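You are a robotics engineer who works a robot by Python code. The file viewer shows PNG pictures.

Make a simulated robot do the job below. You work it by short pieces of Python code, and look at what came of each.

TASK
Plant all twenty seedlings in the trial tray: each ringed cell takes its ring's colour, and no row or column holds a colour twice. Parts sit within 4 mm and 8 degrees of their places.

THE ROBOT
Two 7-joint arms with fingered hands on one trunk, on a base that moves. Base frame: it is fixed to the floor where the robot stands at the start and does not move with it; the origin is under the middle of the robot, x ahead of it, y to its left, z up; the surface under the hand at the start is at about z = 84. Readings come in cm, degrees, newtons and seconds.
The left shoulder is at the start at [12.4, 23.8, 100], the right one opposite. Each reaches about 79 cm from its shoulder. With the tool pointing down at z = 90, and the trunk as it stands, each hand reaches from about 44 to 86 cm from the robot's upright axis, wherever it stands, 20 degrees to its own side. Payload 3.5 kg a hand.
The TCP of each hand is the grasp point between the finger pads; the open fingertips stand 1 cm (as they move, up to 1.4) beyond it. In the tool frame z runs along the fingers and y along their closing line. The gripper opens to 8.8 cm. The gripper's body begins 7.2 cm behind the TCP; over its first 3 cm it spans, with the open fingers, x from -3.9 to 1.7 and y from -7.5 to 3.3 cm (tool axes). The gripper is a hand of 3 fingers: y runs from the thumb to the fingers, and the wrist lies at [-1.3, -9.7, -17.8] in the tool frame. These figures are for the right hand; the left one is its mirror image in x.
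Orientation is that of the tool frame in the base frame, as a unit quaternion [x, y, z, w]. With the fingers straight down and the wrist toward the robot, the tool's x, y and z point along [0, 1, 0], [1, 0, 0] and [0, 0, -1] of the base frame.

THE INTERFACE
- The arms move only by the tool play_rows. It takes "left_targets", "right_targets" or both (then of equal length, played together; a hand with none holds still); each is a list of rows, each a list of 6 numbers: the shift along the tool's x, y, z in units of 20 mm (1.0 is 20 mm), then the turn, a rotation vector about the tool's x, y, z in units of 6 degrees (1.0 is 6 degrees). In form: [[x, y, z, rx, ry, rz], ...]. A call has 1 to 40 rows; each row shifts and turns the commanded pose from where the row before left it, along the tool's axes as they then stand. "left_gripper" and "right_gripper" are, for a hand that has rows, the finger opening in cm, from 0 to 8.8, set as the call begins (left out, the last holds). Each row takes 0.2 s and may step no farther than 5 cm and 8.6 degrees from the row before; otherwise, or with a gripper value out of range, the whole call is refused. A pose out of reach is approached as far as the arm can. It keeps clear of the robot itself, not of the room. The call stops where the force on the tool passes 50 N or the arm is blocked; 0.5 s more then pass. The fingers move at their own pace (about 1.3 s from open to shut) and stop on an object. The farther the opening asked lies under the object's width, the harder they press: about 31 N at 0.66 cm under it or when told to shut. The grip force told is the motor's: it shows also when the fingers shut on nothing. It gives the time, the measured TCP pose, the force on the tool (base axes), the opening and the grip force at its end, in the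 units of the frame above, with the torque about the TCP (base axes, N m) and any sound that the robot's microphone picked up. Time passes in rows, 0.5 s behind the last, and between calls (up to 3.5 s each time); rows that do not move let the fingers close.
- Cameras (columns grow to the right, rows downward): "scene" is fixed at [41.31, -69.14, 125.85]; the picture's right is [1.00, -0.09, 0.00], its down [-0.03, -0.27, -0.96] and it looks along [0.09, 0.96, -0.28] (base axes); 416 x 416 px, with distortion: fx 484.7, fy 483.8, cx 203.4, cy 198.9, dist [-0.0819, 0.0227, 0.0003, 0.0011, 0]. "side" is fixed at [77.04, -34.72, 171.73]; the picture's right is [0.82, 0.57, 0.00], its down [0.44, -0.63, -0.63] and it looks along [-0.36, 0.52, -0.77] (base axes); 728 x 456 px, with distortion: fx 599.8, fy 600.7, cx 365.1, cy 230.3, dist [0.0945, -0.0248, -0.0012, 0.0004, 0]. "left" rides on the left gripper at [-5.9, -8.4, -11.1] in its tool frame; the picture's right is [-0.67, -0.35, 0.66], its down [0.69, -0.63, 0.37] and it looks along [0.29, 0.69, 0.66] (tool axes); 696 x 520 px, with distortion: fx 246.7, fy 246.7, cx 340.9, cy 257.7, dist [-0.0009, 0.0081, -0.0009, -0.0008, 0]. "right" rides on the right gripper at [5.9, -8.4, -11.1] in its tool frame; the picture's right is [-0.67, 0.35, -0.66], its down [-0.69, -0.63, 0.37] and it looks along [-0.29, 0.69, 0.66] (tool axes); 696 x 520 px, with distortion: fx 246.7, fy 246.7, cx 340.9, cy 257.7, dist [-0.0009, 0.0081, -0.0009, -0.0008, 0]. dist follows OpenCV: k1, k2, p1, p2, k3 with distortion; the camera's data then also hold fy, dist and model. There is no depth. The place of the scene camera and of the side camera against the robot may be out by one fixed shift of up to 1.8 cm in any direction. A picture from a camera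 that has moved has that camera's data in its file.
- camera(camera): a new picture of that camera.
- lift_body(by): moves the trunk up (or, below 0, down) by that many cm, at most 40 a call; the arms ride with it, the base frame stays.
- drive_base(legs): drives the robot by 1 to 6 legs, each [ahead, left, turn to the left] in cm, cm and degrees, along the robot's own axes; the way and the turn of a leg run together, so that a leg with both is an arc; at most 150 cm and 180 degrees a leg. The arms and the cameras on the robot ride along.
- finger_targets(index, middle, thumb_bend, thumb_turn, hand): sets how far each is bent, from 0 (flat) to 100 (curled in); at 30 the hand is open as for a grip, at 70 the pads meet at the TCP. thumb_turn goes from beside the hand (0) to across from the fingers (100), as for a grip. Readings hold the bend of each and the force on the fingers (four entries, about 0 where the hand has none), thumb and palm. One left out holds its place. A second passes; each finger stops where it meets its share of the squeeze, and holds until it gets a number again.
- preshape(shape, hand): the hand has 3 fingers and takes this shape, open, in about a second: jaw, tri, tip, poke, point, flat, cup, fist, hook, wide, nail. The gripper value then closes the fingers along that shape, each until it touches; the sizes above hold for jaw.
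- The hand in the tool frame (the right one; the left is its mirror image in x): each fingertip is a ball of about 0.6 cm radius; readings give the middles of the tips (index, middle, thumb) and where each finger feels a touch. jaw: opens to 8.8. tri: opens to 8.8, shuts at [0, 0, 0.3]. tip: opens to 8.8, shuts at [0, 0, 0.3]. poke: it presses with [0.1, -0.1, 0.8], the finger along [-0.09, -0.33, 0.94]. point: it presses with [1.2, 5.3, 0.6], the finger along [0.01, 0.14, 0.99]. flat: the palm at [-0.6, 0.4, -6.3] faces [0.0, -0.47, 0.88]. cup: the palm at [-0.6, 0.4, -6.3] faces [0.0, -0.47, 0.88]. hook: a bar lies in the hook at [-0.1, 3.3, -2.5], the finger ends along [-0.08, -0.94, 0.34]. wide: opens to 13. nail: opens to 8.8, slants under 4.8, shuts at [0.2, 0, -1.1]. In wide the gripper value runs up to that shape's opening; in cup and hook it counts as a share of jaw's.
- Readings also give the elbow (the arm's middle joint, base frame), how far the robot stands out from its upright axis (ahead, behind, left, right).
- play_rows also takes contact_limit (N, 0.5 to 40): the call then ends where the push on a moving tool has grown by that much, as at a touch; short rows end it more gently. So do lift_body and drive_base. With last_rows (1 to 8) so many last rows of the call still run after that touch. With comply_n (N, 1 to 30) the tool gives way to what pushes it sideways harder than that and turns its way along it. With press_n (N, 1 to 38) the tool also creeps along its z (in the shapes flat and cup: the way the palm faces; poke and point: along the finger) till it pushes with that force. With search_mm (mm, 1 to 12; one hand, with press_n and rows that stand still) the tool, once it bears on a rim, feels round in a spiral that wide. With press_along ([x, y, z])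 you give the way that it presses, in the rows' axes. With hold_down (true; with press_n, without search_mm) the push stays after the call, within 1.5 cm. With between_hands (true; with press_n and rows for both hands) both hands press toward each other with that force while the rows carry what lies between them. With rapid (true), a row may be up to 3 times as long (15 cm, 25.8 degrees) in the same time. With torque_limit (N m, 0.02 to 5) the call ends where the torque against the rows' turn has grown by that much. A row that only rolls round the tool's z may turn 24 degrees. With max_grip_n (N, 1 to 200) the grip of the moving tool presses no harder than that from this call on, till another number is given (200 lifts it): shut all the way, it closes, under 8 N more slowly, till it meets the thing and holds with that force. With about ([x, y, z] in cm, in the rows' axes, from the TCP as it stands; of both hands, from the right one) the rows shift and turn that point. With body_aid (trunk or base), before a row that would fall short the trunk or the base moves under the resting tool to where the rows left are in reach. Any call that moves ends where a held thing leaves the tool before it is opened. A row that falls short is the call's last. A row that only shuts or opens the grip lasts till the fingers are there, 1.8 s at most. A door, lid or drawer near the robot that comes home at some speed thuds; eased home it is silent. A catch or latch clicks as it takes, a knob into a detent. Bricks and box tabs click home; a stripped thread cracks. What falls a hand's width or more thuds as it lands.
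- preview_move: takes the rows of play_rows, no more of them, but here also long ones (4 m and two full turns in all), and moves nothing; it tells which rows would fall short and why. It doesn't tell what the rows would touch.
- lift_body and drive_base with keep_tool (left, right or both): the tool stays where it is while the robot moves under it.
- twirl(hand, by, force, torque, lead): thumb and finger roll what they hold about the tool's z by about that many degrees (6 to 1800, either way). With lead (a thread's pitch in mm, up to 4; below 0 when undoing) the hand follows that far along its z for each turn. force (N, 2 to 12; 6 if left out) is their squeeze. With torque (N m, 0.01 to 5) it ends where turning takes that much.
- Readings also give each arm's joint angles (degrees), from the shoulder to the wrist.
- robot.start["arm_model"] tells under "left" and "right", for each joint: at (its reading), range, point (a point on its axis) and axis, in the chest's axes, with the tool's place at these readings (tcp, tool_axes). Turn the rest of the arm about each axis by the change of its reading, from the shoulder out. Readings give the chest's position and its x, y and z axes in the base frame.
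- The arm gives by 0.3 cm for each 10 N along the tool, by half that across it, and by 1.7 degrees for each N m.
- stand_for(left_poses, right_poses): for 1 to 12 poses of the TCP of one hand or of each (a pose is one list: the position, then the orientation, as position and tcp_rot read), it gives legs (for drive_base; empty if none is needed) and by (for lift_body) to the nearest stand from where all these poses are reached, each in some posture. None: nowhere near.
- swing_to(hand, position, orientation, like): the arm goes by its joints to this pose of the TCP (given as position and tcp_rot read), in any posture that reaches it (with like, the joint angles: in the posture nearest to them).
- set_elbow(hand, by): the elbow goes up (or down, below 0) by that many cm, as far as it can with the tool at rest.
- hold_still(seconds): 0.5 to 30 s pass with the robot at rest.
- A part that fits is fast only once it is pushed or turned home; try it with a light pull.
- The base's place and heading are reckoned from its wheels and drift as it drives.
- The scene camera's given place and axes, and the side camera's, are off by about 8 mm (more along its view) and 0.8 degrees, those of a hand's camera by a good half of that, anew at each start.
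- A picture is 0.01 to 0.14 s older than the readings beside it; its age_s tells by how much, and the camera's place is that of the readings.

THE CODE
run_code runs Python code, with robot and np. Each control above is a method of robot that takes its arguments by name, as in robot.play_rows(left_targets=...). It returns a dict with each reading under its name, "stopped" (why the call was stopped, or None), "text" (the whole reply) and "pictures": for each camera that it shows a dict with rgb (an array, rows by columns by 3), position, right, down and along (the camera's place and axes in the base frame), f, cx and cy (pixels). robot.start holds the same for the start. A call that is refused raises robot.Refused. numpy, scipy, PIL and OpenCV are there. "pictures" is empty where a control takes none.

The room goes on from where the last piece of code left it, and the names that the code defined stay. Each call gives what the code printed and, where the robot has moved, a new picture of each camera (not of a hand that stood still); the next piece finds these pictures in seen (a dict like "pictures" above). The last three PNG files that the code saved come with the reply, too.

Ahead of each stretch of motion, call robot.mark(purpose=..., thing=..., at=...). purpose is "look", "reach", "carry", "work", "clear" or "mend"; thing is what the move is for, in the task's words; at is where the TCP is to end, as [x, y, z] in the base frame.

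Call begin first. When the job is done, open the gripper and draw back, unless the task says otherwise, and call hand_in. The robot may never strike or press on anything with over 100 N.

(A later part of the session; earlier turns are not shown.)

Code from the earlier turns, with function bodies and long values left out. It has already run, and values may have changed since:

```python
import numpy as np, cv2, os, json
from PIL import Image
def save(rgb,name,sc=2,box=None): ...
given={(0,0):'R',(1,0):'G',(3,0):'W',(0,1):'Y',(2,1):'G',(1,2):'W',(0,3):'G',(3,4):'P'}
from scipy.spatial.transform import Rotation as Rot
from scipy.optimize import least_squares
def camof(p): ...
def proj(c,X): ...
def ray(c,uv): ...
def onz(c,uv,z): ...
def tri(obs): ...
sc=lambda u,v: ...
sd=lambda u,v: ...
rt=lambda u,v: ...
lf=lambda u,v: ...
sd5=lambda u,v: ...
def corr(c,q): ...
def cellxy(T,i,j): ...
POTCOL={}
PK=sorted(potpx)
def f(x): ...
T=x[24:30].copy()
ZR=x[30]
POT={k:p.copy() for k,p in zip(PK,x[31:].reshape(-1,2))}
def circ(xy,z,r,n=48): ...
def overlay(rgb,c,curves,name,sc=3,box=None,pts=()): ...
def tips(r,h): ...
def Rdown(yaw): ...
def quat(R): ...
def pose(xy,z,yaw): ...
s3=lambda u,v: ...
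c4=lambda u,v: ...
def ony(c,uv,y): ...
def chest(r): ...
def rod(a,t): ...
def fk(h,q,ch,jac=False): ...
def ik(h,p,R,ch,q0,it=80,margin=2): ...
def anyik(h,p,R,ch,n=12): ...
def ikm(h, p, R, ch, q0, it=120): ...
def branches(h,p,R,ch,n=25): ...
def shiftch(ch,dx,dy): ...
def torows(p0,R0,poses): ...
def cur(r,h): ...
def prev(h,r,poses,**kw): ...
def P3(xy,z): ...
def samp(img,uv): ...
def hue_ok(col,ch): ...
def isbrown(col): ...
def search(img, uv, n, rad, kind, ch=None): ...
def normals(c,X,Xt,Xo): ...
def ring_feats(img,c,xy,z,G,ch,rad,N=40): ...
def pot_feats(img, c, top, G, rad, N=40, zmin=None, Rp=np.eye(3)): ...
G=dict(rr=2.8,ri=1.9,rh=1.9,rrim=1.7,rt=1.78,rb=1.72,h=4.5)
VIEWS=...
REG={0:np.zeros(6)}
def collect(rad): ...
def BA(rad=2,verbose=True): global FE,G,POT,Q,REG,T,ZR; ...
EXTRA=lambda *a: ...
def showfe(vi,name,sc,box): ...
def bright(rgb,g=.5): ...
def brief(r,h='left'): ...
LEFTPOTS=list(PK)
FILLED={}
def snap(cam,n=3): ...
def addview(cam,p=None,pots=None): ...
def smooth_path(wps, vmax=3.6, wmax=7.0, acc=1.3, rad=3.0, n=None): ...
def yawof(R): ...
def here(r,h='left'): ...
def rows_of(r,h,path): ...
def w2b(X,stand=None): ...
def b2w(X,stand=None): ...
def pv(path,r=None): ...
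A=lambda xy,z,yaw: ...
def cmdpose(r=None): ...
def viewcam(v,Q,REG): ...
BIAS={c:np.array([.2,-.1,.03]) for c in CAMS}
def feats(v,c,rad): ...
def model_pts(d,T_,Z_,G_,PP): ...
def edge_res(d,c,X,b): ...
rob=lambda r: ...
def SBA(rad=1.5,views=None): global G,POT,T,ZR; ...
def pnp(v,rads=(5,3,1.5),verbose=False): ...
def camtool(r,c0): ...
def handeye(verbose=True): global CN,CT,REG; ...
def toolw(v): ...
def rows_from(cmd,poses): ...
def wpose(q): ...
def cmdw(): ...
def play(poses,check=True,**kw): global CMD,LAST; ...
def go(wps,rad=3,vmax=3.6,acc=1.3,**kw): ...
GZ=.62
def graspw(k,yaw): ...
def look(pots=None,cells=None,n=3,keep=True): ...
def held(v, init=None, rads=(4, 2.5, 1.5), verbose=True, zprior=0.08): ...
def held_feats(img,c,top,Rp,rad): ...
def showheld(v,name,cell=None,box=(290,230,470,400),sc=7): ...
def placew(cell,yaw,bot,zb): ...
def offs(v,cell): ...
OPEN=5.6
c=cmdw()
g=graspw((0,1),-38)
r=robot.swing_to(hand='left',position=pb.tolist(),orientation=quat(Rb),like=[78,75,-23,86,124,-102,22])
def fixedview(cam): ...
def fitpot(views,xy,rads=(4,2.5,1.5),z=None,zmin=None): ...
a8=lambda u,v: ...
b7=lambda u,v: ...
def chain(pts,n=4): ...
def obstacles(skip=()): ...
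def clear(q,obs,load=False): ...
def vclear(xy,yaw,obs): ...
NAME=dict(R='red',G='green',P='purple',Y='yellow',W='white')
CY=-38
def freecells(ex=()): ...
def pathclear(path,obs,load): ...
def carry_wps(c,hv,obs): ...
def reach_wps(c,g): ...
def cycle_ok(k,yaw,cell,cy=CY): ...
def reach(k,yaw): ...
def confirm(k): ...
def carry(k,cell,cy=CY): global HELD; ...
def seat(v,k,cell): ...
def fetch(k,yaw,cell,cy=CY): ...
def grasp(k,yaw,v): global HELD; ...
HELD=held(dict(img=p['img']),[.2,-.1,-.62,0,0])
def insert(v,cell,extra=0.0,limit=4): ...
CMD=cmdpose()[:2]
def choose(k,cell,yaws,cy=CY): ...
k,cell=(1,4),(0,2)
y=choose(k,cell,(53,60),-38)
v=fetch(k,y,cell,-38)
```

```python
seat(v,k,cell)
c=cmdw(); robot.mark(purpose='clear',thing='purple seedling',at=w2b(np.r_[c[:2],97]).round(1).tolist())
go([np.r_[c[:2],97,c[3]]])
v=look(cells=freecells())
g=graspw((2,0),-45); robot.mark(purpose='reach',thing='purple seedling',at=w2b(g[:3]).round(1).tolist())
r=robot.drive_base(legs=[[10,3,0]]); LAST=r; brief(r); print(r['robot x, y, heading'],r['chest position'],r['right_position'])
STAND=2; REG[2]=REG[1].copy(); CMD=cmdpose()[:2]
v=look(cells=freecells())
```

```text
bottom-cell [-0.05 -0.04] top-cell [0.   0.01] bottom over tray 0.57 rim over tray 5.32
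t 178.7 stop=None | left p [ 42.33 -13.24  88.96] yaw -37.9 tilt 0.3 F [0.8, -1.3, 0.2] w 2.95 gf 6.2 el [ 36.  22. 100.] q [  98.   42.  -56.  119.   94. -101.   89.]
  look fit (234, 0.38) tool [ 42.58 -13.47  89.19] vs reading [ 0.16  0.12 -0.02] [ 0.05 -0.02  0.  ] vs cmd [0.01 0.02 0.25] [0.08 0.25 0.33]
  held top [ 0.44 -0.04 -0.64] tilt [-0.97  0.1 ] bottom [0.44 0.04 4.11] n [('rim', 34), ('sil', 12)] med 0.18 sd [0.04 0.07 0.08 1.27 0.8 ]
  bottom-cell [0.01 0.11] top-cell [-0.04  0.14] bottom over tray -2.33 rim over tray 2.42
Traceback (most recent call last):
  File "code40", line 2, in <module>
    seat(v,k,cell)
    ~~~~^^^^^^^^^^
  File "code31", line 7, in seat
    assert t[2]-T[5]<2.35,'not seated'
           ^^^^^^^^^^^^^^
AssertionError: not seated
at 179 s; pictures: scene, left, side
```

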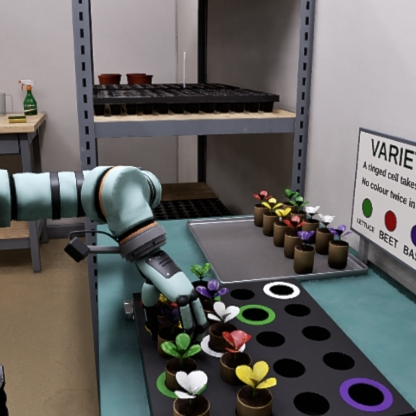

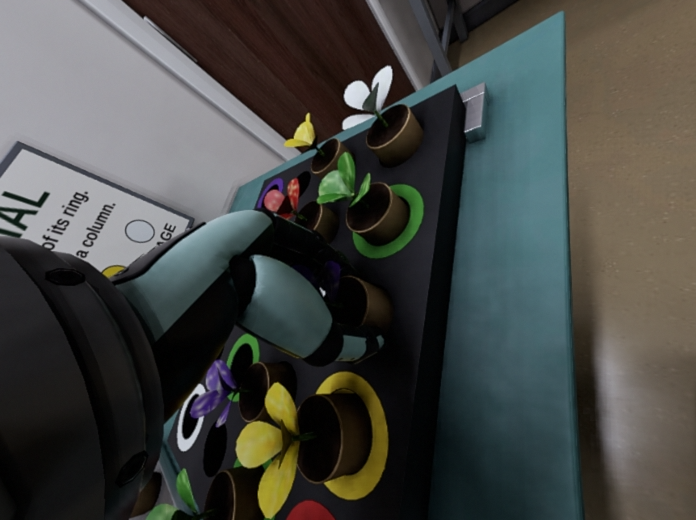

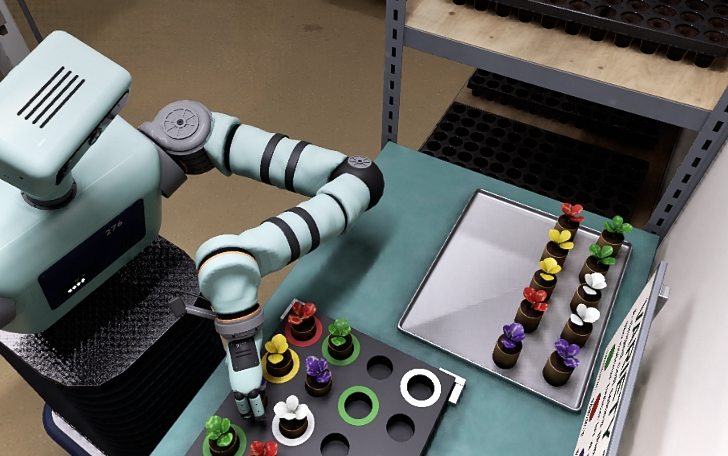

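```python
def insert(v,cell,extra=0.0,limit=4):
    pw,Rw=toolw(v); h=v['held']; b=pw+Rw@h['bot']; t=pw+Rw@h['top']; cxy=cellxy(T,*cell); c=cmdw()
    d0=cxy-(.9*b[:2]+.1*t[:2]); d1=cxy-(.45*b[:2]+.55*t[:2])
    hb=b[2]-T[5]; D=t[2]-T[5]-2.15
    zs=[hb*.2,hb*.55,hb+.05]; n_=int(np.ceil((D-.3-zs[-1])/.5)); zs+=list(np.linspace(zs[-1],D-.3,n_+1)[1:])+[D-.05,D+.15,D+.3,D+.45]; P=[]
    for n,z in enumerate(zs):
        f=np.clip((z-hb-.4)/(D-hb-.4),0,1); d=(d0*(1-f)+d1*f)*(.7 if n==0 else 1); P.append(wpose(c+[d[0],d[1],-z,0]))
    return play(P,contact_limit=limit)
c=cmdw(); r=play([wpose(c-[0,0,z,0]) for z in (.15,.3,.45,.55)],contact_limit=4)
v2=look(cells=freecells([cell]),keep=False,n=2); held(v2,v['held']['x']); b,t=offs(v2,cell); assert t[2]-T[5]<2.35
c=cmdw(); robot.mark(purpose='clear',thing='purple seedling',at=w2b(np.r_[c[:2],97]).round(1).tolist())
play([CMD],check=False,left_gripper=OPEN); FILLED[cell]='P'
go([np.r_[c[:2],97,c[3]]])
v=look(cells=freecells())
g=graspw((2,0),-45); robot.mark(purpose='reach',thing='purple seedling',at=w2b(g[:3]).round(1).tolist())
r=robot.drive_base(legs=[[10,3,0]]); LAST=r; brief(r); print(r['robot x, y, heading'],r['chest position'],r['right_position'])
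STAND=2; REG[2]=REG[1].copy(); CMD=cmdpose()[:2]
v=look(cells=freecells())
```

```text
t 180.0 stop=stopped in row 4 (left hand): the force on the tool changed by as much as was asked; the commanded pose now lies on the row's line, as far along as the tool got | left p [ 42.27 -13.12  88.48] yaw -37.9 tilt 0.4 F [0.1, -0.1, 0.4] w 3.06 gf 8.2 el [ 36.  22. 100.] q [  98.   42.  -57.  119.   93. -101.   89.]
clock: 180.0

  look fit (222, 0.33) tool [ 42.59 -13.51  88.88] vs reading [ 0.03  0.03 -0.  ] [ 0.06 -0.    0.09] vs cmd [ 0.05 -0.05  0.16] [0.09 0.29 0.31]
  held top [ 0.44 -0.03 -0.64] tilt [-1.48  1.4 ] bottom [0.55 0.09 4.11] n [('rim', 33), ('sil', 9)] med 0.23 sd [0.04 0.07 0.08 1.22 0.88]
  bottom-cell [0.12 0.12] top-cell [-0.03  0.1 ] bottom over tray -2.64 rim over tray 2.11
t 181.4 stop=None | left p [ 42.27 -13.12  88.48] yaw -37.9 tilt 0.3 F [-0.1, -0.1, -0.4] w 5.65 gf 0.0 el [ 36.  22. 100.] q [  98.   42.  -57.  119.   93. -101.   89.]
t 182.8 stop=None | left p [ 42.3  -13.34  97.03] yaw -38.2 tilt 0.1 F [0.5, -0.7, 0.4] w 5.66 gf 0.1 el [ 36.  21. 106.] q [ 109.   44.  -54.  115.  107. -104.   88.]
  look fit (448, 0.38) tool [ 42.48 -13.53  97.13] vs reading [ 0.09  0.02 -0.01] [ 0.   -0.01  0.03] vs cmd [-0.05 -0.07  0.13] [ 0.16  0.11 -0.04]
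t 184.6 stop=None | left p [ 52.37 -10.25  96.99] yaw -38.4 tilt 0.1 F [0.3, 1.2, 0.3] w 5.66 gf 0.1 el [ 46.  24. 106.] q [ 109.   44.  -54.  115.  107. -104.   89.]
[4.38, -7.25, -0.2] [11.38, -7.07, 101.0] [31.98, -51.09, 105.08]
  look fit (567, 0.3) tool [ 52.65 -10.45  97.16] vs reading [0.11 0.14 0.04] [0.05 0.09 0.07] vs cmd [-0.09  0.05  0.09] [0.12 0.05 0.09]
at 185 s; pictures: scene, right, left, side
```

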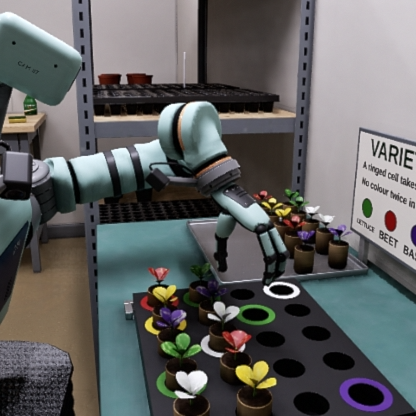

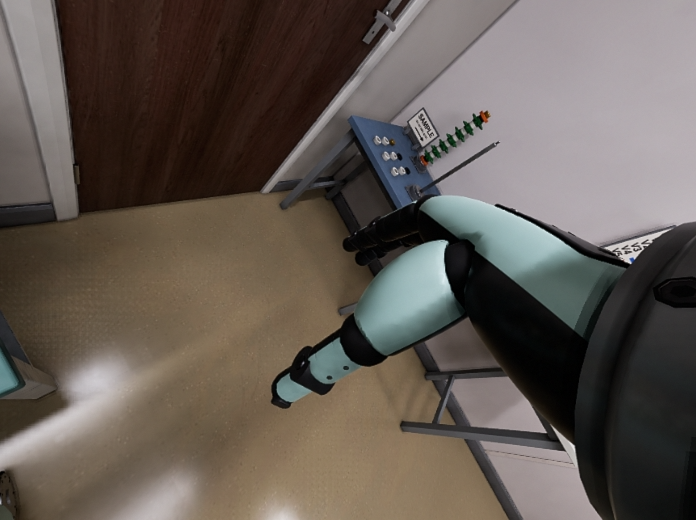

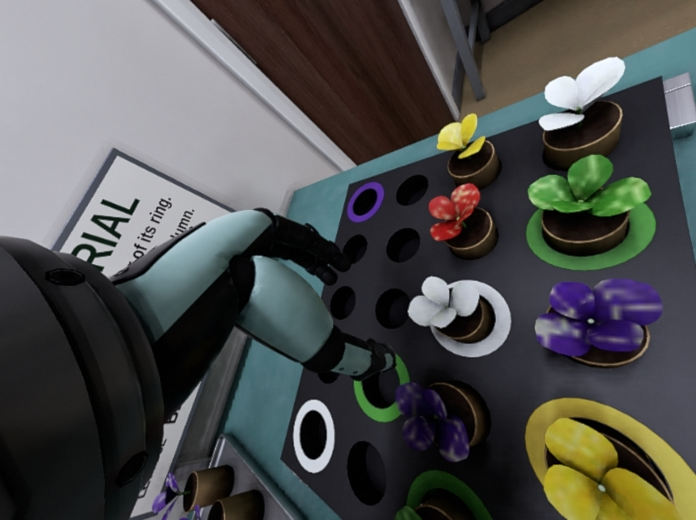

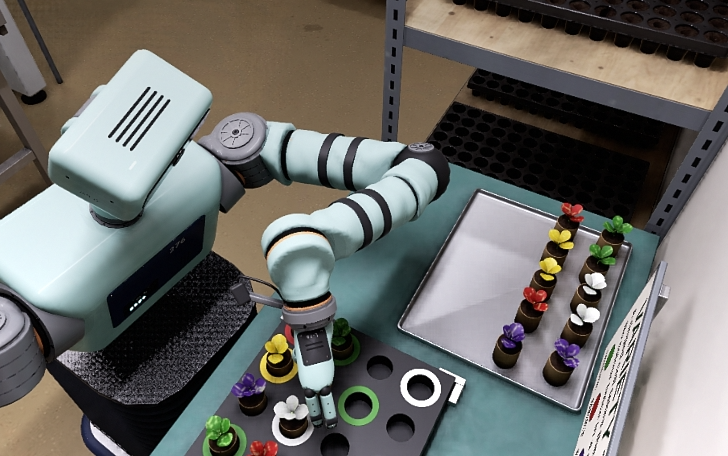

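```python
REG[2][:3]+=[.05,.08,.02]; GOFF=np.array([.15,-.13,0])
def go(wps,rad=3,vmax=3.6,acc=1.3,**kw):
    path=smooth_path([cmdw()]+[np.array(w,float) for w in wps],rad=rad,vmax=vmax,wmax=7*vmax/3.6,acc=acc)
    cl=pathclear(np.r_[[cmdw()],path],np.zeros((0,2)),False); assert min(cl[1:])>.8,('sign/shelf',cl)
    return play([wpose(q) for q in path],**kw)
k,cell=(2,0),(3,4); y=choose(k,cell,(-42,),-38); v=fetch(k,y,cell,-38)
```

```text
t 187.2 stop=None | left p [69.   15.73 95.23] yaw -42.2 tilt 0.3 F [0.1, 0.9, -0.2] w 5.66 gf 0.1 el [ 40.  36. 100.] q [ 85.  64. -33.  85. 116. -97.  25.]
  look fit (349, 0.37) tool [69.07 15.57 95.28] vs reading [-0.14  0.1   0.02] [-0.02  0.09  0.1 ] vs cmd [-0.06  0.1   0.08] [0.02 0.29 0.13]
  pot (2, 0) shift [ 0.02 -0.01] 32 0.4
t 190.3 stop=None | left p [68.76 15.66 88.74] yaw -42.2 tilt 0.3 F [-0.3, 1.3, 0.4] w 5.66 gf 0.1 el [39. 37. 96.] q [ 76.  62. -31.  89. 108. -91.  22.]
  held top [ 0.2   0.25 -0.63] tilt [-0.74  0.14] bottom [0.22 0.32 4.12] n [('rim', 41), ('sil', 34)] med 0.35 sd [0.02 0.04 0.06 0.38 0.25]
Traceback (most recent call last):
  File "code42", line 7, in <module>
    k,cell=(2,0),(3,4); y=choose(k,cell,(-42,),-38); v=fetch(k,y,cell,-38)
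                                                       ~~~~~^^^^^^^^^^^^^^
  File "code31", line 12, in fetch
    cycle_ok(k,yaw,cell,cy); reach(k,yaw); v=confirm(k); grasp(k,yaw,v); v=carry(k,cell,cy); offs(v,cell); return v
                                                         ~~~~~^^^^^^^^^
  File "code34", line 6, in grasp
    p=snap('left',2); h=held(dict(img=p['img']),[GOFF[0],GOFF[1],-GZ,0,0]); assert np.abs(h['top'][:2]-GOFF[:2]).max()<.35 and len(h['fs'][0][1])>15
                                                                                   ^^^^^^^^^^^^^^^^^^^^^^^^^^^^^^^^^^^^^^^^^^^^^^^^^^^^^^^^^^^^^^^^^
AssertionError
at 190 s; pictures: scene, left, side
```

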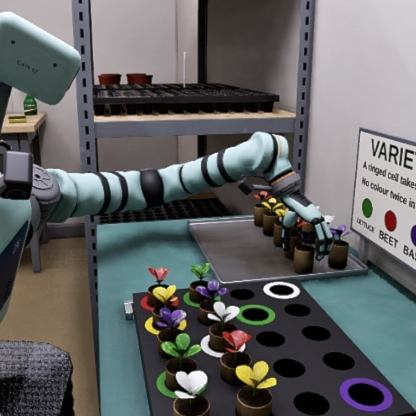

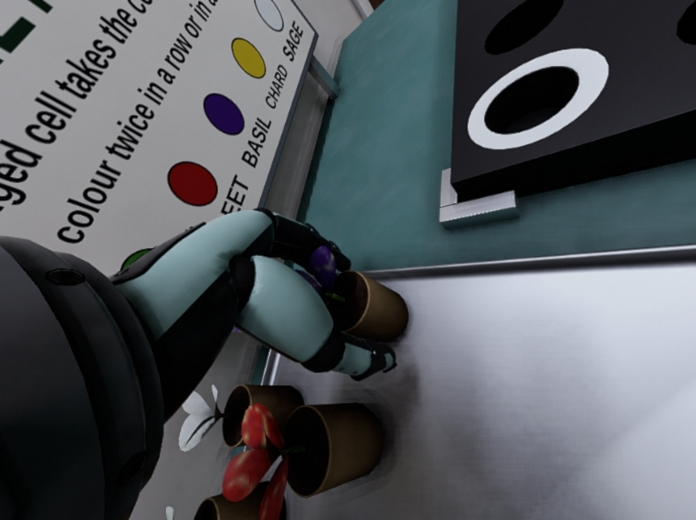

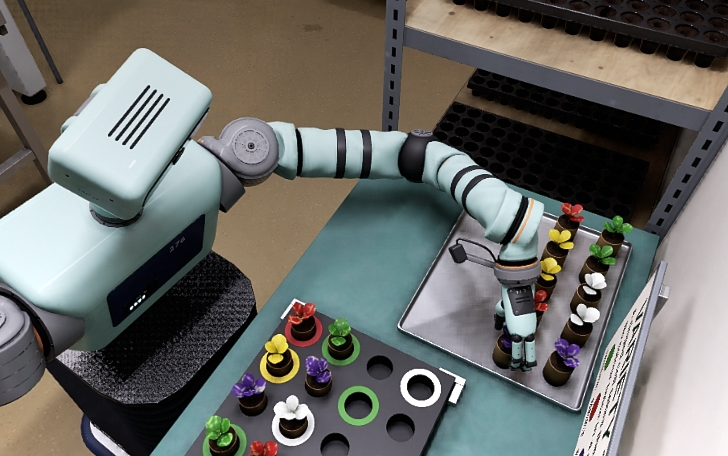

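```python
def close(k,x):
    global HELD
    r=play([CMD],check=False,left_gripper=0,max_grip_n=8); print('  touch',r.get('left_touch'),r['left_finger forces'])
    assert r['left_gripper_width']>2.5 and r['left_finger forces'][4]>2 and min(r['left_finger forces'][:2])>.4
    LEFTPOTS.remove(k); p=snap('left',2); HELD=held(dict(img=p['img']),[x[0],-.1,x[2],0,0])
def grasp(k,yaw,v):
    err=np.r_[(toolw(v)[0]-cmdw()[:3])*.6,0]; g=graspw(k,yaw)-err
    r=go([g+[0,0,5,0],g],rad=1.,vmax=2,acc=.8,contact_limit=5); assert not r['stopped']
    p=snap('left',2); h=held(dict(img=p['img']),[GOFF[0],GOFF[1],-GZ,0,0]); assert abs(h['top'][0]-.17)<.33 and abs(h['top'][1]+.1)<.45 and len(h['fs'][0][1])>12
    close(k,h['x'])
close(k,[.2,.25,-.63]); v=carry(k,cell,-38); offs(v,cell);
```

```text
t 191.8 stop=None | left p [68.75 15.66 88.73] yaw -42.2 tilt 0.3 F [-0.7, -1.1, -0.1] w 3.19 gf 8.1 el [39. 37. 96.] q [ 76.  62. -31.  89. 108. -91.  22.]
  touch [[-0.4, 1.75, 0.26], [0.8, 1.59, 0.28], [-0.1, -2.0, 0.15]] [3.3, 2.1, 0.0, 0.0, 5.5, 0.0]
  held top [ 0.26 -0.03 -0.62] tilt [-0.09 -0.25] bottom [ 0.24 -0.02  4.13] n [('rim', 40), ('sil', 32)] med 0.43 sd [0.02 0.05 0.07 0.39 0.23]
  carry z 95.0 [3.5, 2.5]
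t 195.4 stop=None | left p [ 64.17 -24.47  92.2 ] yaw -38.3 tilt 0.2 F [0.0, 0.5, 0.3] w 3.15 gf 7.8 el [ 47.   9. 103.] q [111.  14. -56.  65.  88. -90.  62.]
  look fit (77, 0.32) tool [ 64.51 -24.52  92.24] vs reading [-0.03 -0.13  0.  ] [ 0.34 -0.33  0.16] vs cmd [-0.09 -0.11 -0.02] [ 0.26 -0.23  0.17]
  held top [ 0.29 -0.13 -0.66] tilt [-0.38  1.44] bottom [ 0.41 -0.1   4.08] n [('rim', 34), ('sil', 50)] med 0.42 sd [0.02 0.05 0.07 0.31 0.22]
  bottom-cell [-0.07  0.13] top-cell [-0.19  0.03] bottom over tray 0.75 rim over tray 5.50
at 195 s; pictures: scene, left, side, a.png
```

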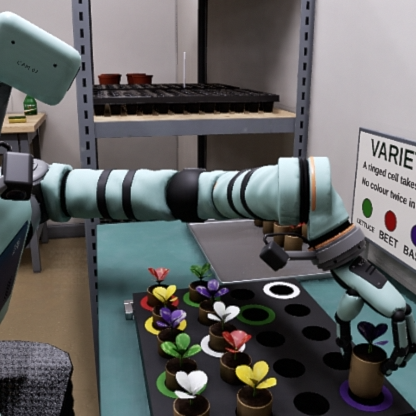

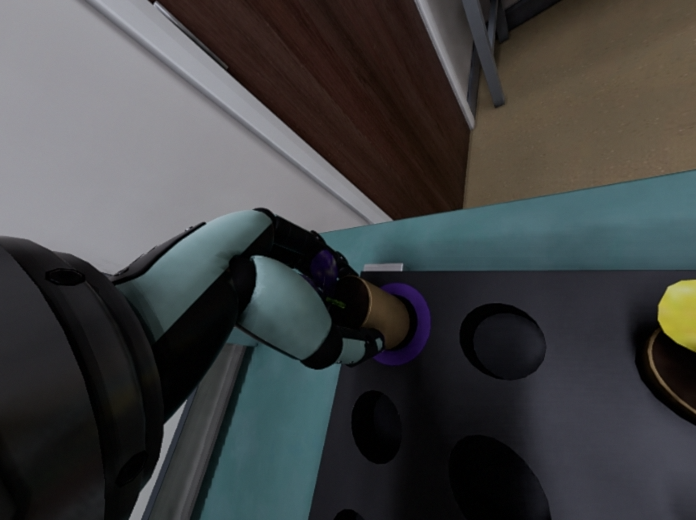

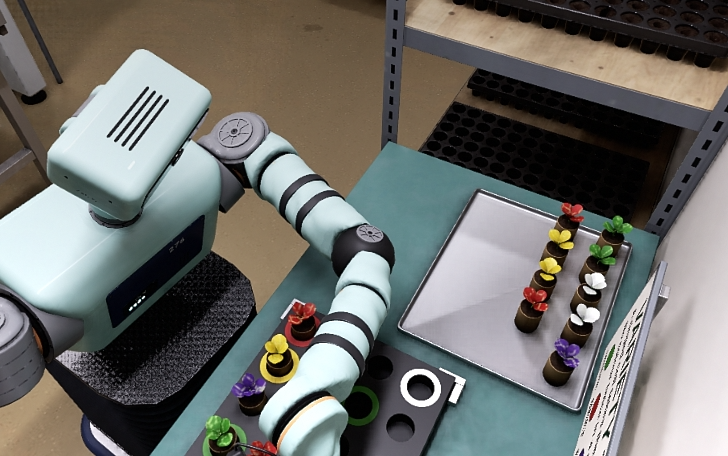

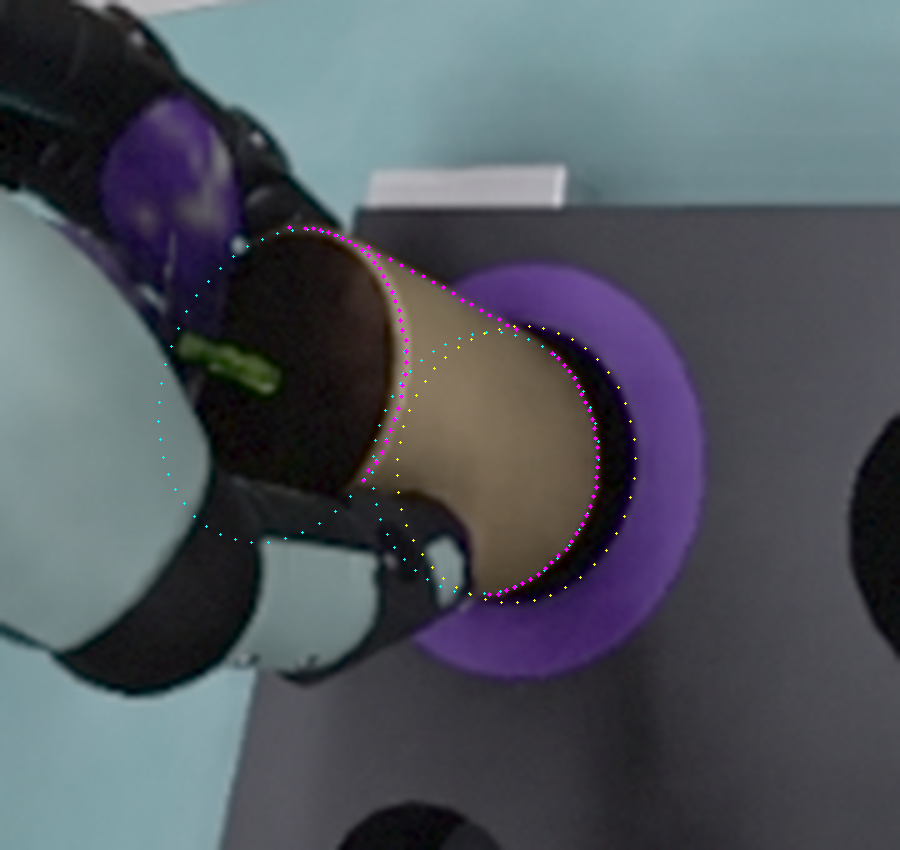

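```python
_search0=search
def search(img,uv,n,rad,kind,ch=None):
    off,ok=_search0(img,uv,n,rad,kind,ch)
    if kind not in('hole','ring_out','ring_in'): return off,ok
    H,W=img.shape[:2]; u=uv+off[:,None]*n; ins=(uv[:,0]>rad+4)&(uv[:,0]<W-rad-5)&(uv[:,1]>rad+4)&(uv[:,1]<H-rad-5)&(np.abs(off)<rad-.3)
    ci=samp(img,u-2*n); co=samp(img,u+2*n); co2=samp(img,u+4*n)
    grey=lambda c:(c.max(-1)-c.min(-1)<14)&(c.max(-1)<100)&(c.max(-1)>13)&(c[:,2]>=c[:,1]-1)
    hue=lambda c:hue_ok(c*np.clip(130/(c.max(-1,keepdims=True)+1),1,3),ch) if ch!='W' else (c.min(-1)>95)&(c.max(-1)-c.min(-1)<25)
    if kind=='hole': ok2=grey(co)&grey(co2)&(ci.mean(-1)<.6*co.mean(-1))&(co.mean(-1)-ci.mean(-1)>8)&(ci.max(-1)<22)
    if kind=='ring_out': ok2=hue(ci)&grey(co2)&(ci.max(-1)>co.max(-1)+20)
    if kind=='ring_in': ok2=hue(co)&(co.max(-1)>45)&(ci.max(-1)<.35*co.max(-1))&(ci.max(-1)<30)
    return off,ok|(ok2&ins)
def pnp(v,rads=(5,3,1.5),verbose=False):
    PP=np.array([POT[k] for k in PK])
    for rad in rads:
        d=feats(v,v['cw'],rad); X=model_pts(d,T,ZR,G,PP)
        def fn(q):
            c=corr(v['cw'],q); Rt=c['R']@CT['R'].T; pt=c['t']-Rt@CT['t']
            return np.r_[rob(edge_res(d,c,X,BIAS[v['cam']])/max(1,rad/1.5)),(pt-v['pred'][0])/.2,np.degrees(Rot.from_matrix(Rt@v['pred'][1].T).as_rotvec())/.07]
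        s=least_squares(fn,np.zeros(6),x_scale='jac'); v['cw']=corr(v['cw'],s.x)
    r=edge_res(d,v['cw'],X,BIAS[v['cam']]); v['fit']=(len(r),round(float(np.median(np.abs(r))),2)); v['d']=d
    return v['fit']
VIEWS.pop(); v=look(cells=freecells(),n=5); HELD=held(v,HELD['x']); offs(v,cell)
im=overlay(bright(v['img'],.55),v['cw'],[],None,3,(300,240,696,520))
for u in (v['d']['uv']-[300,240]+.5)*3-.5: cv2.circle(im,(int(round(u[0])),int(round(u[1]))),1,(0,255,255),-1)
Image.fromarray(im).save('b.png')
```

```text
look fit (126, 0.46) tool [ 64.51 -24.49  92.3 ] vs reading [-0.02 -0.1   0.06] [-0.    0.    0.01] vs cmd [-0.09 -0.08  0.04] [-0.07  0.1   0.02]
  held top [ 0.28 -0.15 -0.7 ] tilt [-0.46  1.47] bottom [ 0.4  -0.12  4.05] n [('rim', 34), ('sil', 50)] med 0.38 sd [0.02 0.05 0.07 0.31 0.21]
  bottom-cell [-0.11  0.14] top-cell [-0.2   0.08] bottom over tray 0.85 rim over tray 5.59
at 195 s; pictures: b.png
```

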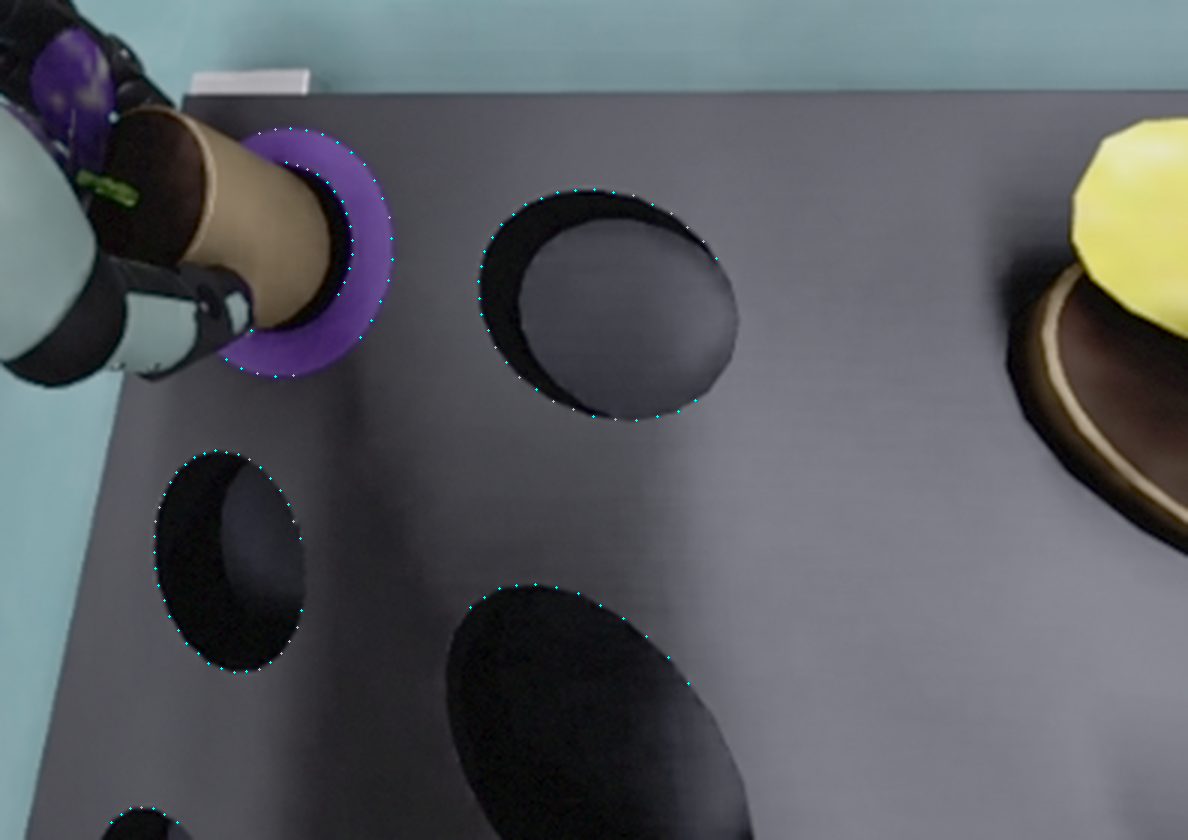

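```python
def seat(v,k,cell):
    b,t=offs(v,cell); assert v['fit'][1]<.7 and v['fit'][0]>60 and np.abs(b[:2]-cellxy(T,*cell)).max()<.45 and sum(len(f[1]) for f in v['held']['fs'])>45
    r=insert(v,cell)
    v2=look(cells=freecells([] if cell in given else [cell]),keep=False,n=2); held(v2,v['held']['x']); b,t=offs(v2,cell)
    assert t[2]-T[5]<2.35,'not seated'
    c=cmdw(); robot.mark(purpose='clear',thing=NAME[POTCOL[k]]+' seedling',at=w2b(c[:3]).round(1).tolist())
    play([CMD],check=False,left_gripper=OPEN); FILLED[cell]=POTCOL[k]
def confirm(k):
    v=look(cells=freecells()); assert v['fit'][1]<.7 and v['fit'][0]>25,'poor fit'
    vs=fixedview('side'); xy,n,m=fitpot([v],POT[k]); print('  pot',k,'shift',xy-POT[k],n,m)
    assert n>=15 and np.abs(xy-POT[k]).max()<.2 and np.abs(toolw(v)[0]-v['pred'][0]).max()<.35,'pot not where expected'
    for kk in LEFTPOTS:
        if kk!=k and np.linalg.norm(POT[kk]-POT[k])<11:
            xy2,n2,m2=fitpot([v,vs],POT[kk],rads=(2.5,1.5))
            if n2<12 or np.abs(xy2-POT[kk]).max()>.2: print('  neighbour doubtful',kk,xy2-POT[kk],n2)
    return v
ERRC=np.array([0,0,.05,0])
seat(v,k,cell)
k,cell=(2,1),(2,4); y=choose(k,cell,(-38,),-41); v=fetch(k,y,cell,-41)
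```

```text
bottom-cell [-0.11  0.14] top-cell [-0.2   0.08] bottom over tray 0.85 rim over tray 5.59
t 198.3 stop=stopped in row 12 (left hand): the force on the tool changed by as much as was asked; the commanded pose now lies on the row's line, as far along as the tool got | left p [ 64.43 -24.42  88.87] yaw -38.3 tilt 0.3 F [0.5, 0.4, 0.1] w 3.19 gf 8.0 el [ 47.   9. 100.] q [107.  13. -57.  66.  84. -87.  62.]
clock: 198.3

  look fit (107, 0.59) tool [ 64.68 -24.52  88.9 ] vs reading [ 0.04  0.15 -0.01] [0.01 0.01 0.  ] vs cmd [-0.14  0.01  0.11] [-0.15  0.03 -0.  ]
  held top [ 0.27 -0.14 -0.7 ] tilt [-0.76  1.34] bottom [ 0.39 -0.08  4.05] n [('rim', 31), ('sil', 9)] med 0.27 sd [0.04 0.07 0.08 1.55 0.93]
  bottom-cell [0.09 0.08] top-cell [-0.03  0.04] bottom over tray -2.55 rim over tray 2.19
t 199.6 stop=None | left p [ 64.44 -24.43  88.84] yaw -38.3 tilt 0.3 F [-0.8, 0.4, 0.7] w 5.48 gf 0.0 el [ 47.   9. 100.] q [107.  13. -58.  66.  84. -87.  62.]
  cmd drift [-0.    0.    0.11]
t 204.3 stop=None | left p [69.28 23.49 95.21] yaw -38.3 tilt 0.3 F [-0.3, -0.2, 0.5] w 5.51 gf 0.0 el [ 37.  39. 101.] q [ 81.  71. -30.  80. 119. -97.  18.]
  look fit (256, 0.44) tool [69.1  23.49 95.24] vs reading [-0.2  -0.02 -0.04] [-0.02  0.03  0.05] vs cmd [-0.05  0.19  0.04] [-0.13  0.11  0.01]
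  pot (2, 1) shift [ 0.   -0.01] 27 0.48
t 207.4 stop=None | left p [69.03 23.28 88.82] yaw -38.3 tilt 0.3 F [0.6, 0.2, 0.7] w 5.51 gf 0.0 el [36. 40. 97.] q [ 71.  69. -27.  85. 112. -89.  14.]
  held top [ 0.4  -0.03 -0.62] tilt [-0.07 -0.33] bottom [ 0.37 -0.02  4.13] n [('rim', 28), ('sil', 16)] med 0.18 sd [0.04 0.08 0.08 2.16 1.23]
t 208.9 stop=None | left p [69.06 23.26 88.78] yaw -38.3 tilt 0.3 F [-0.1, -0.8, -0.4] w 3.15 gf 5.9 el [36. 40. 97.] q [ 71.  69. -27.  85. 112. -89.  14.]
  touch [[-0.41, 1.64, 0.32], [0.82, 1.69, 0.35], [0.01, -2.03, 0.27]] [2.7, 2.2, 0.0, 0.1, 5.1, 0.0]
  held top [ 0.42 -0.03 -0.61] tilt [-0.61 -0.1 ] bottom [0.41 0.02 4.14] n [('rim', 39), ('sil', 16)] med 0.17 sd [0.03 0.07 0.08 0.92 0.52]
  carry z 95.0 [3.5, 2.5]
t 213.6 stop=None | left p [ 57.23 -25.27  92.27] yaw -41.1 tilt 0.1 F [0.5, 0.4, -0.3] w 3.13 gf 8.3 el [ 47.  10. 103.] q [110.  16. -58.  82.  90. -96.  75.]
  look fit (105, 0.28) tool [ 57.62 -25.3   92.38] vs reading [-0.02  0.03  0.05] [ 0.01 -0.01  0.07] vs cmd [-0.15  0.04  0.08] [ 0.06 -0.14  0.18]
  held top [ 0.46 -0.05 -0.65] tilt [-0.31 -0.83] bottom [ 0.39 -0.02  4.1 ] n [('rim', 39), ('sil', 51)] med 0.47 sd [0.02 0.04 0.06 0.32 0.22]
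  bottom-cell [-0.16  0.1 ] top-cell [-0.14  0.16] bottom over tray 0.88 rim over tray 5.63
at 214 s; pictures: scene, left, side, a.png
```

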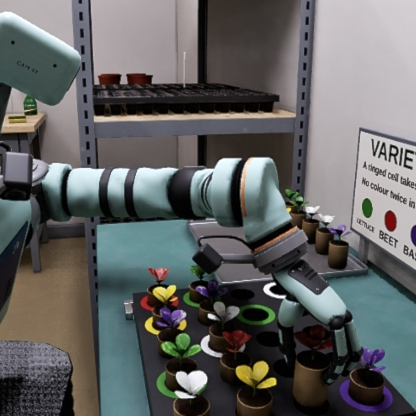

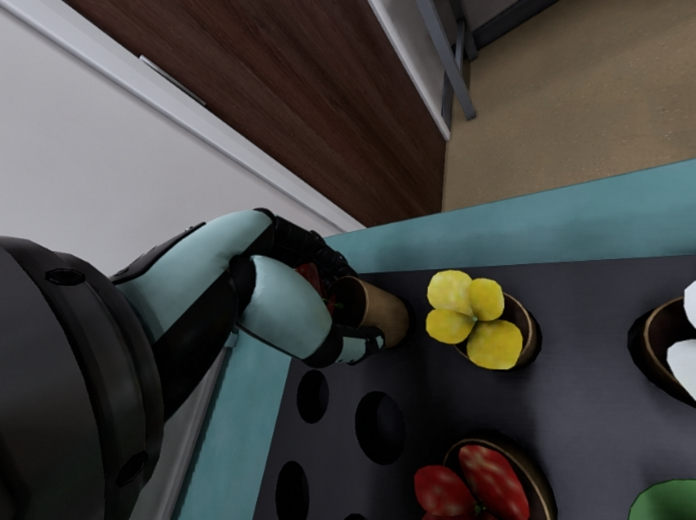

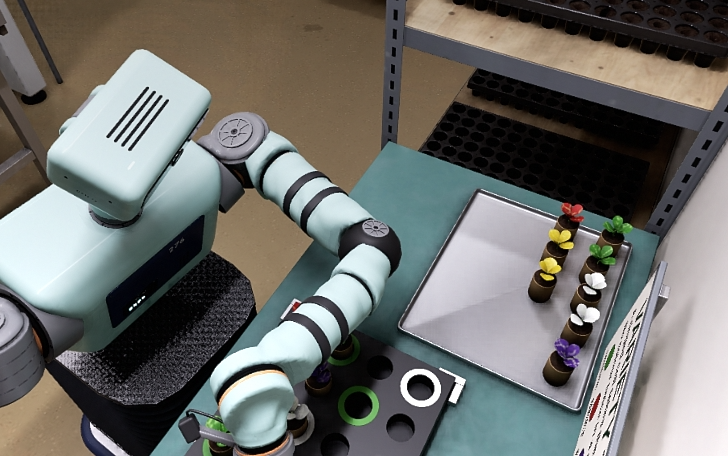

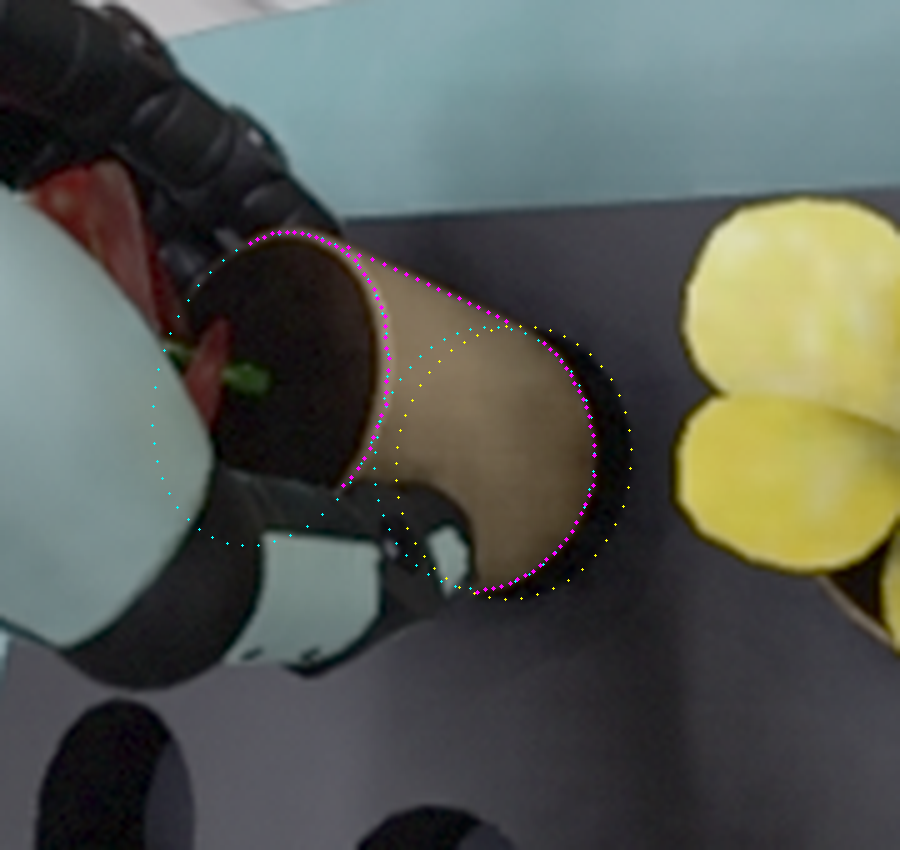

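```python
GB=np.array([.15,0,0,0])
def grasp(k,yaw,v):
    err=np.r_[(toolw(v)[0]-cmdw()[:3])*.5,0]; g=graspw(k,yaw)-err+GB
    r=go([g+[0,0,5,0],g],rad=1.,vmax=2,acc=.8,contact_limit=5); assert not r['stopped']
    p=snap('left',2); h=held(dict(img=p['img']),[GOFF[0],GOFF[1],-GZ,0,0]); assert abs(h['top'][0]-.17)<.33 and abs(h['top'][1]+.1)<.45 and len(h['fs'][0][1])>12
    close(k,h['x'])
ERRC=np.array([-.08,0.02,.05,0])
seat(v,k,cell)
k,cell=(2,2),(3,3); y=choose(k,cell,(-41,),-33); v=fetch(k,y,cell,-33)
```

```text
bottom-cell [-0.16  0.1 ] top-cell [-0.14  0.16] bottom over tray 0.88 rim over tray 5.63
t 216.5 stop=stopped in row 12 (left hand): the force on the tool changed by as much as was asked; the commanded pose now lies on the row's line, as far along as the tool got | left p [ 57.63 -25.2   88.75] yaw -41.1 tilt 0.1 F [0.2, 0.8, -0.1] w 3.15 gf 7.6 el [ 47.  10. 101.] q [107.  16. -60.  83.  85. -93.  75.]
clock: 216.5

  look fit (91, 0.35) tool [ 57.82 -25.36  88.85] vs reading [ 0.04  0.04 -0.09] [ 0.01 -0.    0.02] vs cmd [-0.05  0.06  0.03] [ 0.02 -0.18  0.28]
  held top [ 0.46  0.01 -0.66] tilt [-0.58  0.36] bottom [0.49 0.05 4.09] n [('rim', 40), ('sil', 9)] med 0.20 sd [0.03 0.07 0.08 0.86 0.68]
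  bottom-cell [0.17 0.06] top-cell [0.1  0.07] bottom over tray -2.65 rim over tray 2.10
t 217.8 stop=None | left p [ 57.64 -25.19  88.73] yaw -41.1 tilt 0.1 F [-0.3, -0.9, -0.6] w 5.47 gf 0.1 el [ 47.  10. 100.] q [107.  16. -60.  83.  85. -93.  75.]
t 223.0 stop=None | left p [68.5  29.98 94.93] yaw -41.1 tilt 0.1 F [-0.1, 0.1, -0.2] w 5.51 gf 0.0 el [ 36.  40. 100.] q [  77.   74.  -24.   73.  125. -101.    6.]
  look fit (238, 0.31) tool [68.4  29.92 95.08] vs reading [-0.2   0.17  0.  ] [-0.01  0.03  0.11] vs cmd [-0.05  0.04 -0.12] [-0.02 -0.03  0.17]
  pot (2, 2) shift [0. 0.] 29 0.38
t 226.1 stop=None | left p [68.47 29.87 88.73] yaw -41.1 tilt 0.1 F [0.3, 0.4, 0.9] w 5.51 gf 0.1 el [35. 41. 97.] q [ 67.  72. -22.  77. 120. -92.   2.]
  held top [ 0.26 -0.08 -0.63] tilt [-0.67 -0.18] bottom [ 0.25 -0.02  4.12] n [('rim', 30), ('sil', 16)] med 0.13 sd [0.03 0.06 0.08 1.76 0.91]
t 227.8 stop=None | left p [68.49 29.9  88.73] yaw -41.1 tilt 0.1 F [-0.9, -0.3, 0.5] w 3.35 gf 5.5 el [35. 41. 97.] q [ 68.  72. -22.  77. 120. -92.   2.]
  touch [[-0.3, 1.68, 0.3], [0.91, 1.73, 0.26], [0.07, -1.96, 0.2]] [2.9, 1.9, 0.1, 0.0, 4.6, 0.0]
  held top [ 0.37  0.05 -0.59] tilt [-1.04 -0.89] bottom [0.3  0.13 4.15] n [('rim', 37), ('sil', 19)] med 0.29 sd [0.03 0.06 0.07 0.8  0.36]
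  carry z 95.0 [3.5, 2.5]
  cmd drift [-0.03  0.13 -0.05]
t 232.5 stop=None | left p [ 63.54 -17.44  92.35] yaw -33.4 tilt 0.3 F [0.4, 0.2, -0.1] w 3.23 gf 6.0 el [ 48.  15. 102.] q [106.  26. -56.  83.  90. -97.  73.]
  look fit (168, 0.53) tool [ 63.84 -17.52  92.49] vs reading [-0.12  0.11  0.13] [0.   0.   0.01] vs cmd [0.07 0.14 0.18] [-0.18 -0.01 -0.11]
  held top [ 0.39 -0.01 -0.64] tilt [-0.48 -2.15] bottom [0.21 0.03 4.11] n [('rim', 32), ('sil', 50)] med 0.40 sd [0.02 0.05 0.07 0.32 0.23]
  bottom-cell [0.04 0.13] top-cell [0.11 0.32] bottom over tray 0.98 rim over tray 5.72
at 232 s; pictures: scene, left, side, a.png
```

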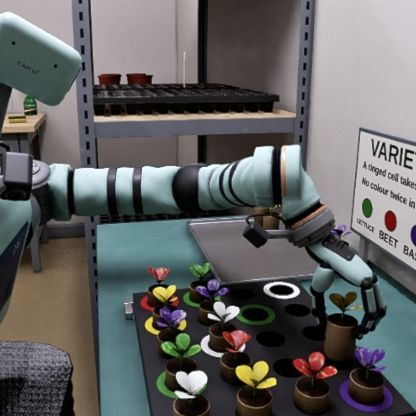

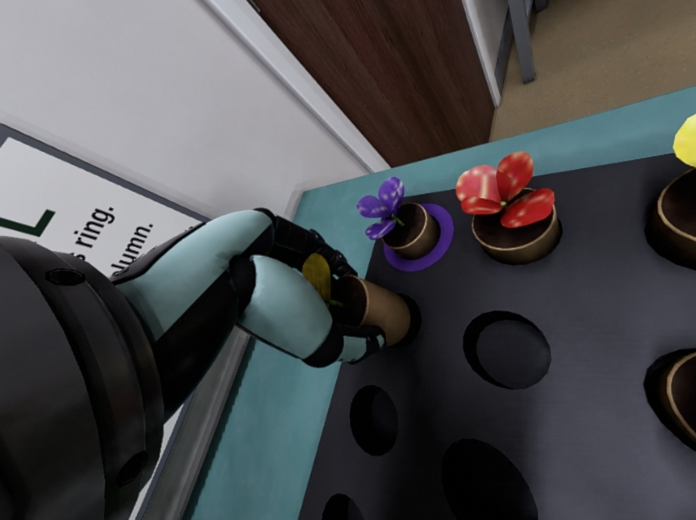

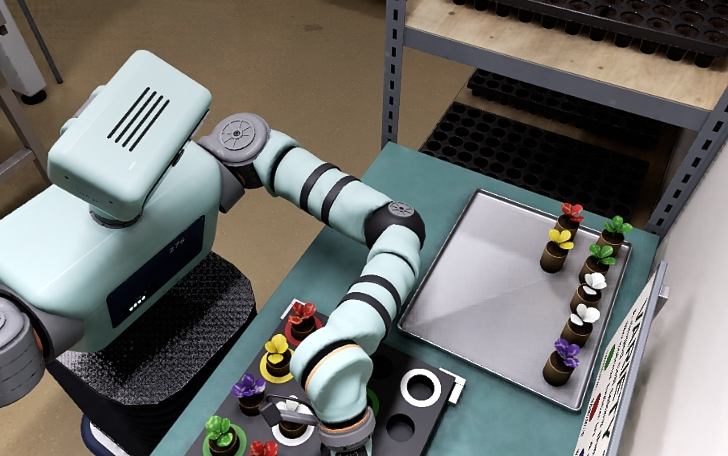

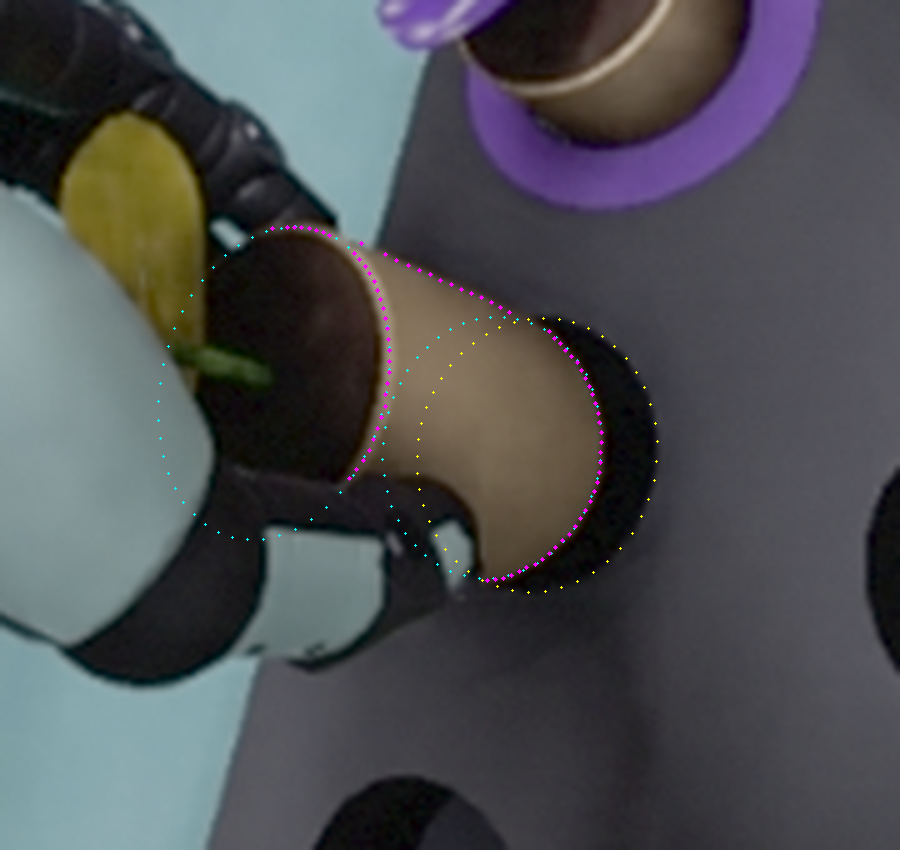

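```python
seat(v,k,cell); CMD=cmdpose()[:2]
k,cell=(3,1),(3,0); y=choose(k,cell,(38,),-25)
wps,rad=reach_wps(cmdw(),graspw(k,y)); print('path clear',pathclear(smooth_path([cmdw()]+wps,rad=rad),np.zeros((0,2)),False))
v=fetch(k,y,cell,-25)
```

```text
bottom-cell [0.04 0.13] top-cell [0.11 0.32] bottom over tray 0.98 rim over tray 5.72
t 235.3 stop=stopped in row 11 (left hand): the force on the tool changed by as much as was asked; the commanded pose now lies on the row's line, as far along as the tool got | left p [ 63.32 -17.67  88.72] yaw -33.4 tilt 0.3 F [1.3, 0.3, 0.1] w 3.30 gf 8.2 el [ 48.  16. 100.] q [102.  25. -57.  85.  86. -94.  73.]
clock: 235.3

  look fit (136, 0.59) tool [ 63.59 -17.72  88.87] vs reading [-0.13  0.08  0.11] [0.01 0.01 0.09] vs cmd [-0.12  0.07  0.14] [-0.16 -0.   -0.13]
  held top [ 0.44  0.09 -0.65] tilt [-0.68  1.15] bottom [0.53 0.15 4.1 ] n [('rim', 32), ('sil', 9)] med 0.17 sd [0.04 0.07 0.08 1.57 1.03]
  bottom-cell [0.07 0.13] top-cell [-0.03  0.1 ] bottom over tray -2.64 rim over tray 2.11
t 236.8 stop=None | left p [ 63.29 -17.69  88.72] yaw -33.4 tilt 0.3 F [0.0, 0.6, -0.6] w 5.45 gf 0.1 el [ 48.  16. 100.] q [102.  25. -57.  85.  86. -94.  73.]
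path clear [ 9.    0.46 26.34]
Traceback (most recent call last):
  File "code47", line 5, in <module>
    v=fetch(k,y,cell,-25)
  File "code31", line 12, in fetch
    cycle_ok(k,yaw,cell,cy); reach(k,yaw); v=confirm(k); grasp(k,yaw,v); v=carry(k,cell,cy); offs(v,cell); return v
                             ~~~~~^^^^^^^
  File "code30", line 27, in reach
    r=go(wps,rad=rad); assert not r['stopped']
  File "code42", line 5, in go
    cl=pathclear(np.r_[[cmdw()],path],np.zeros((0,2)),False); assert min(cl[1:])>.8,('sign/shelf',cl)
                                                                     ^^^^^^^^^^^^^^
AssertionError: ('sign/shelf', array([ 9.  ,  0.46, 26.34]))
at 237 s; pictures: scene, left, side
```

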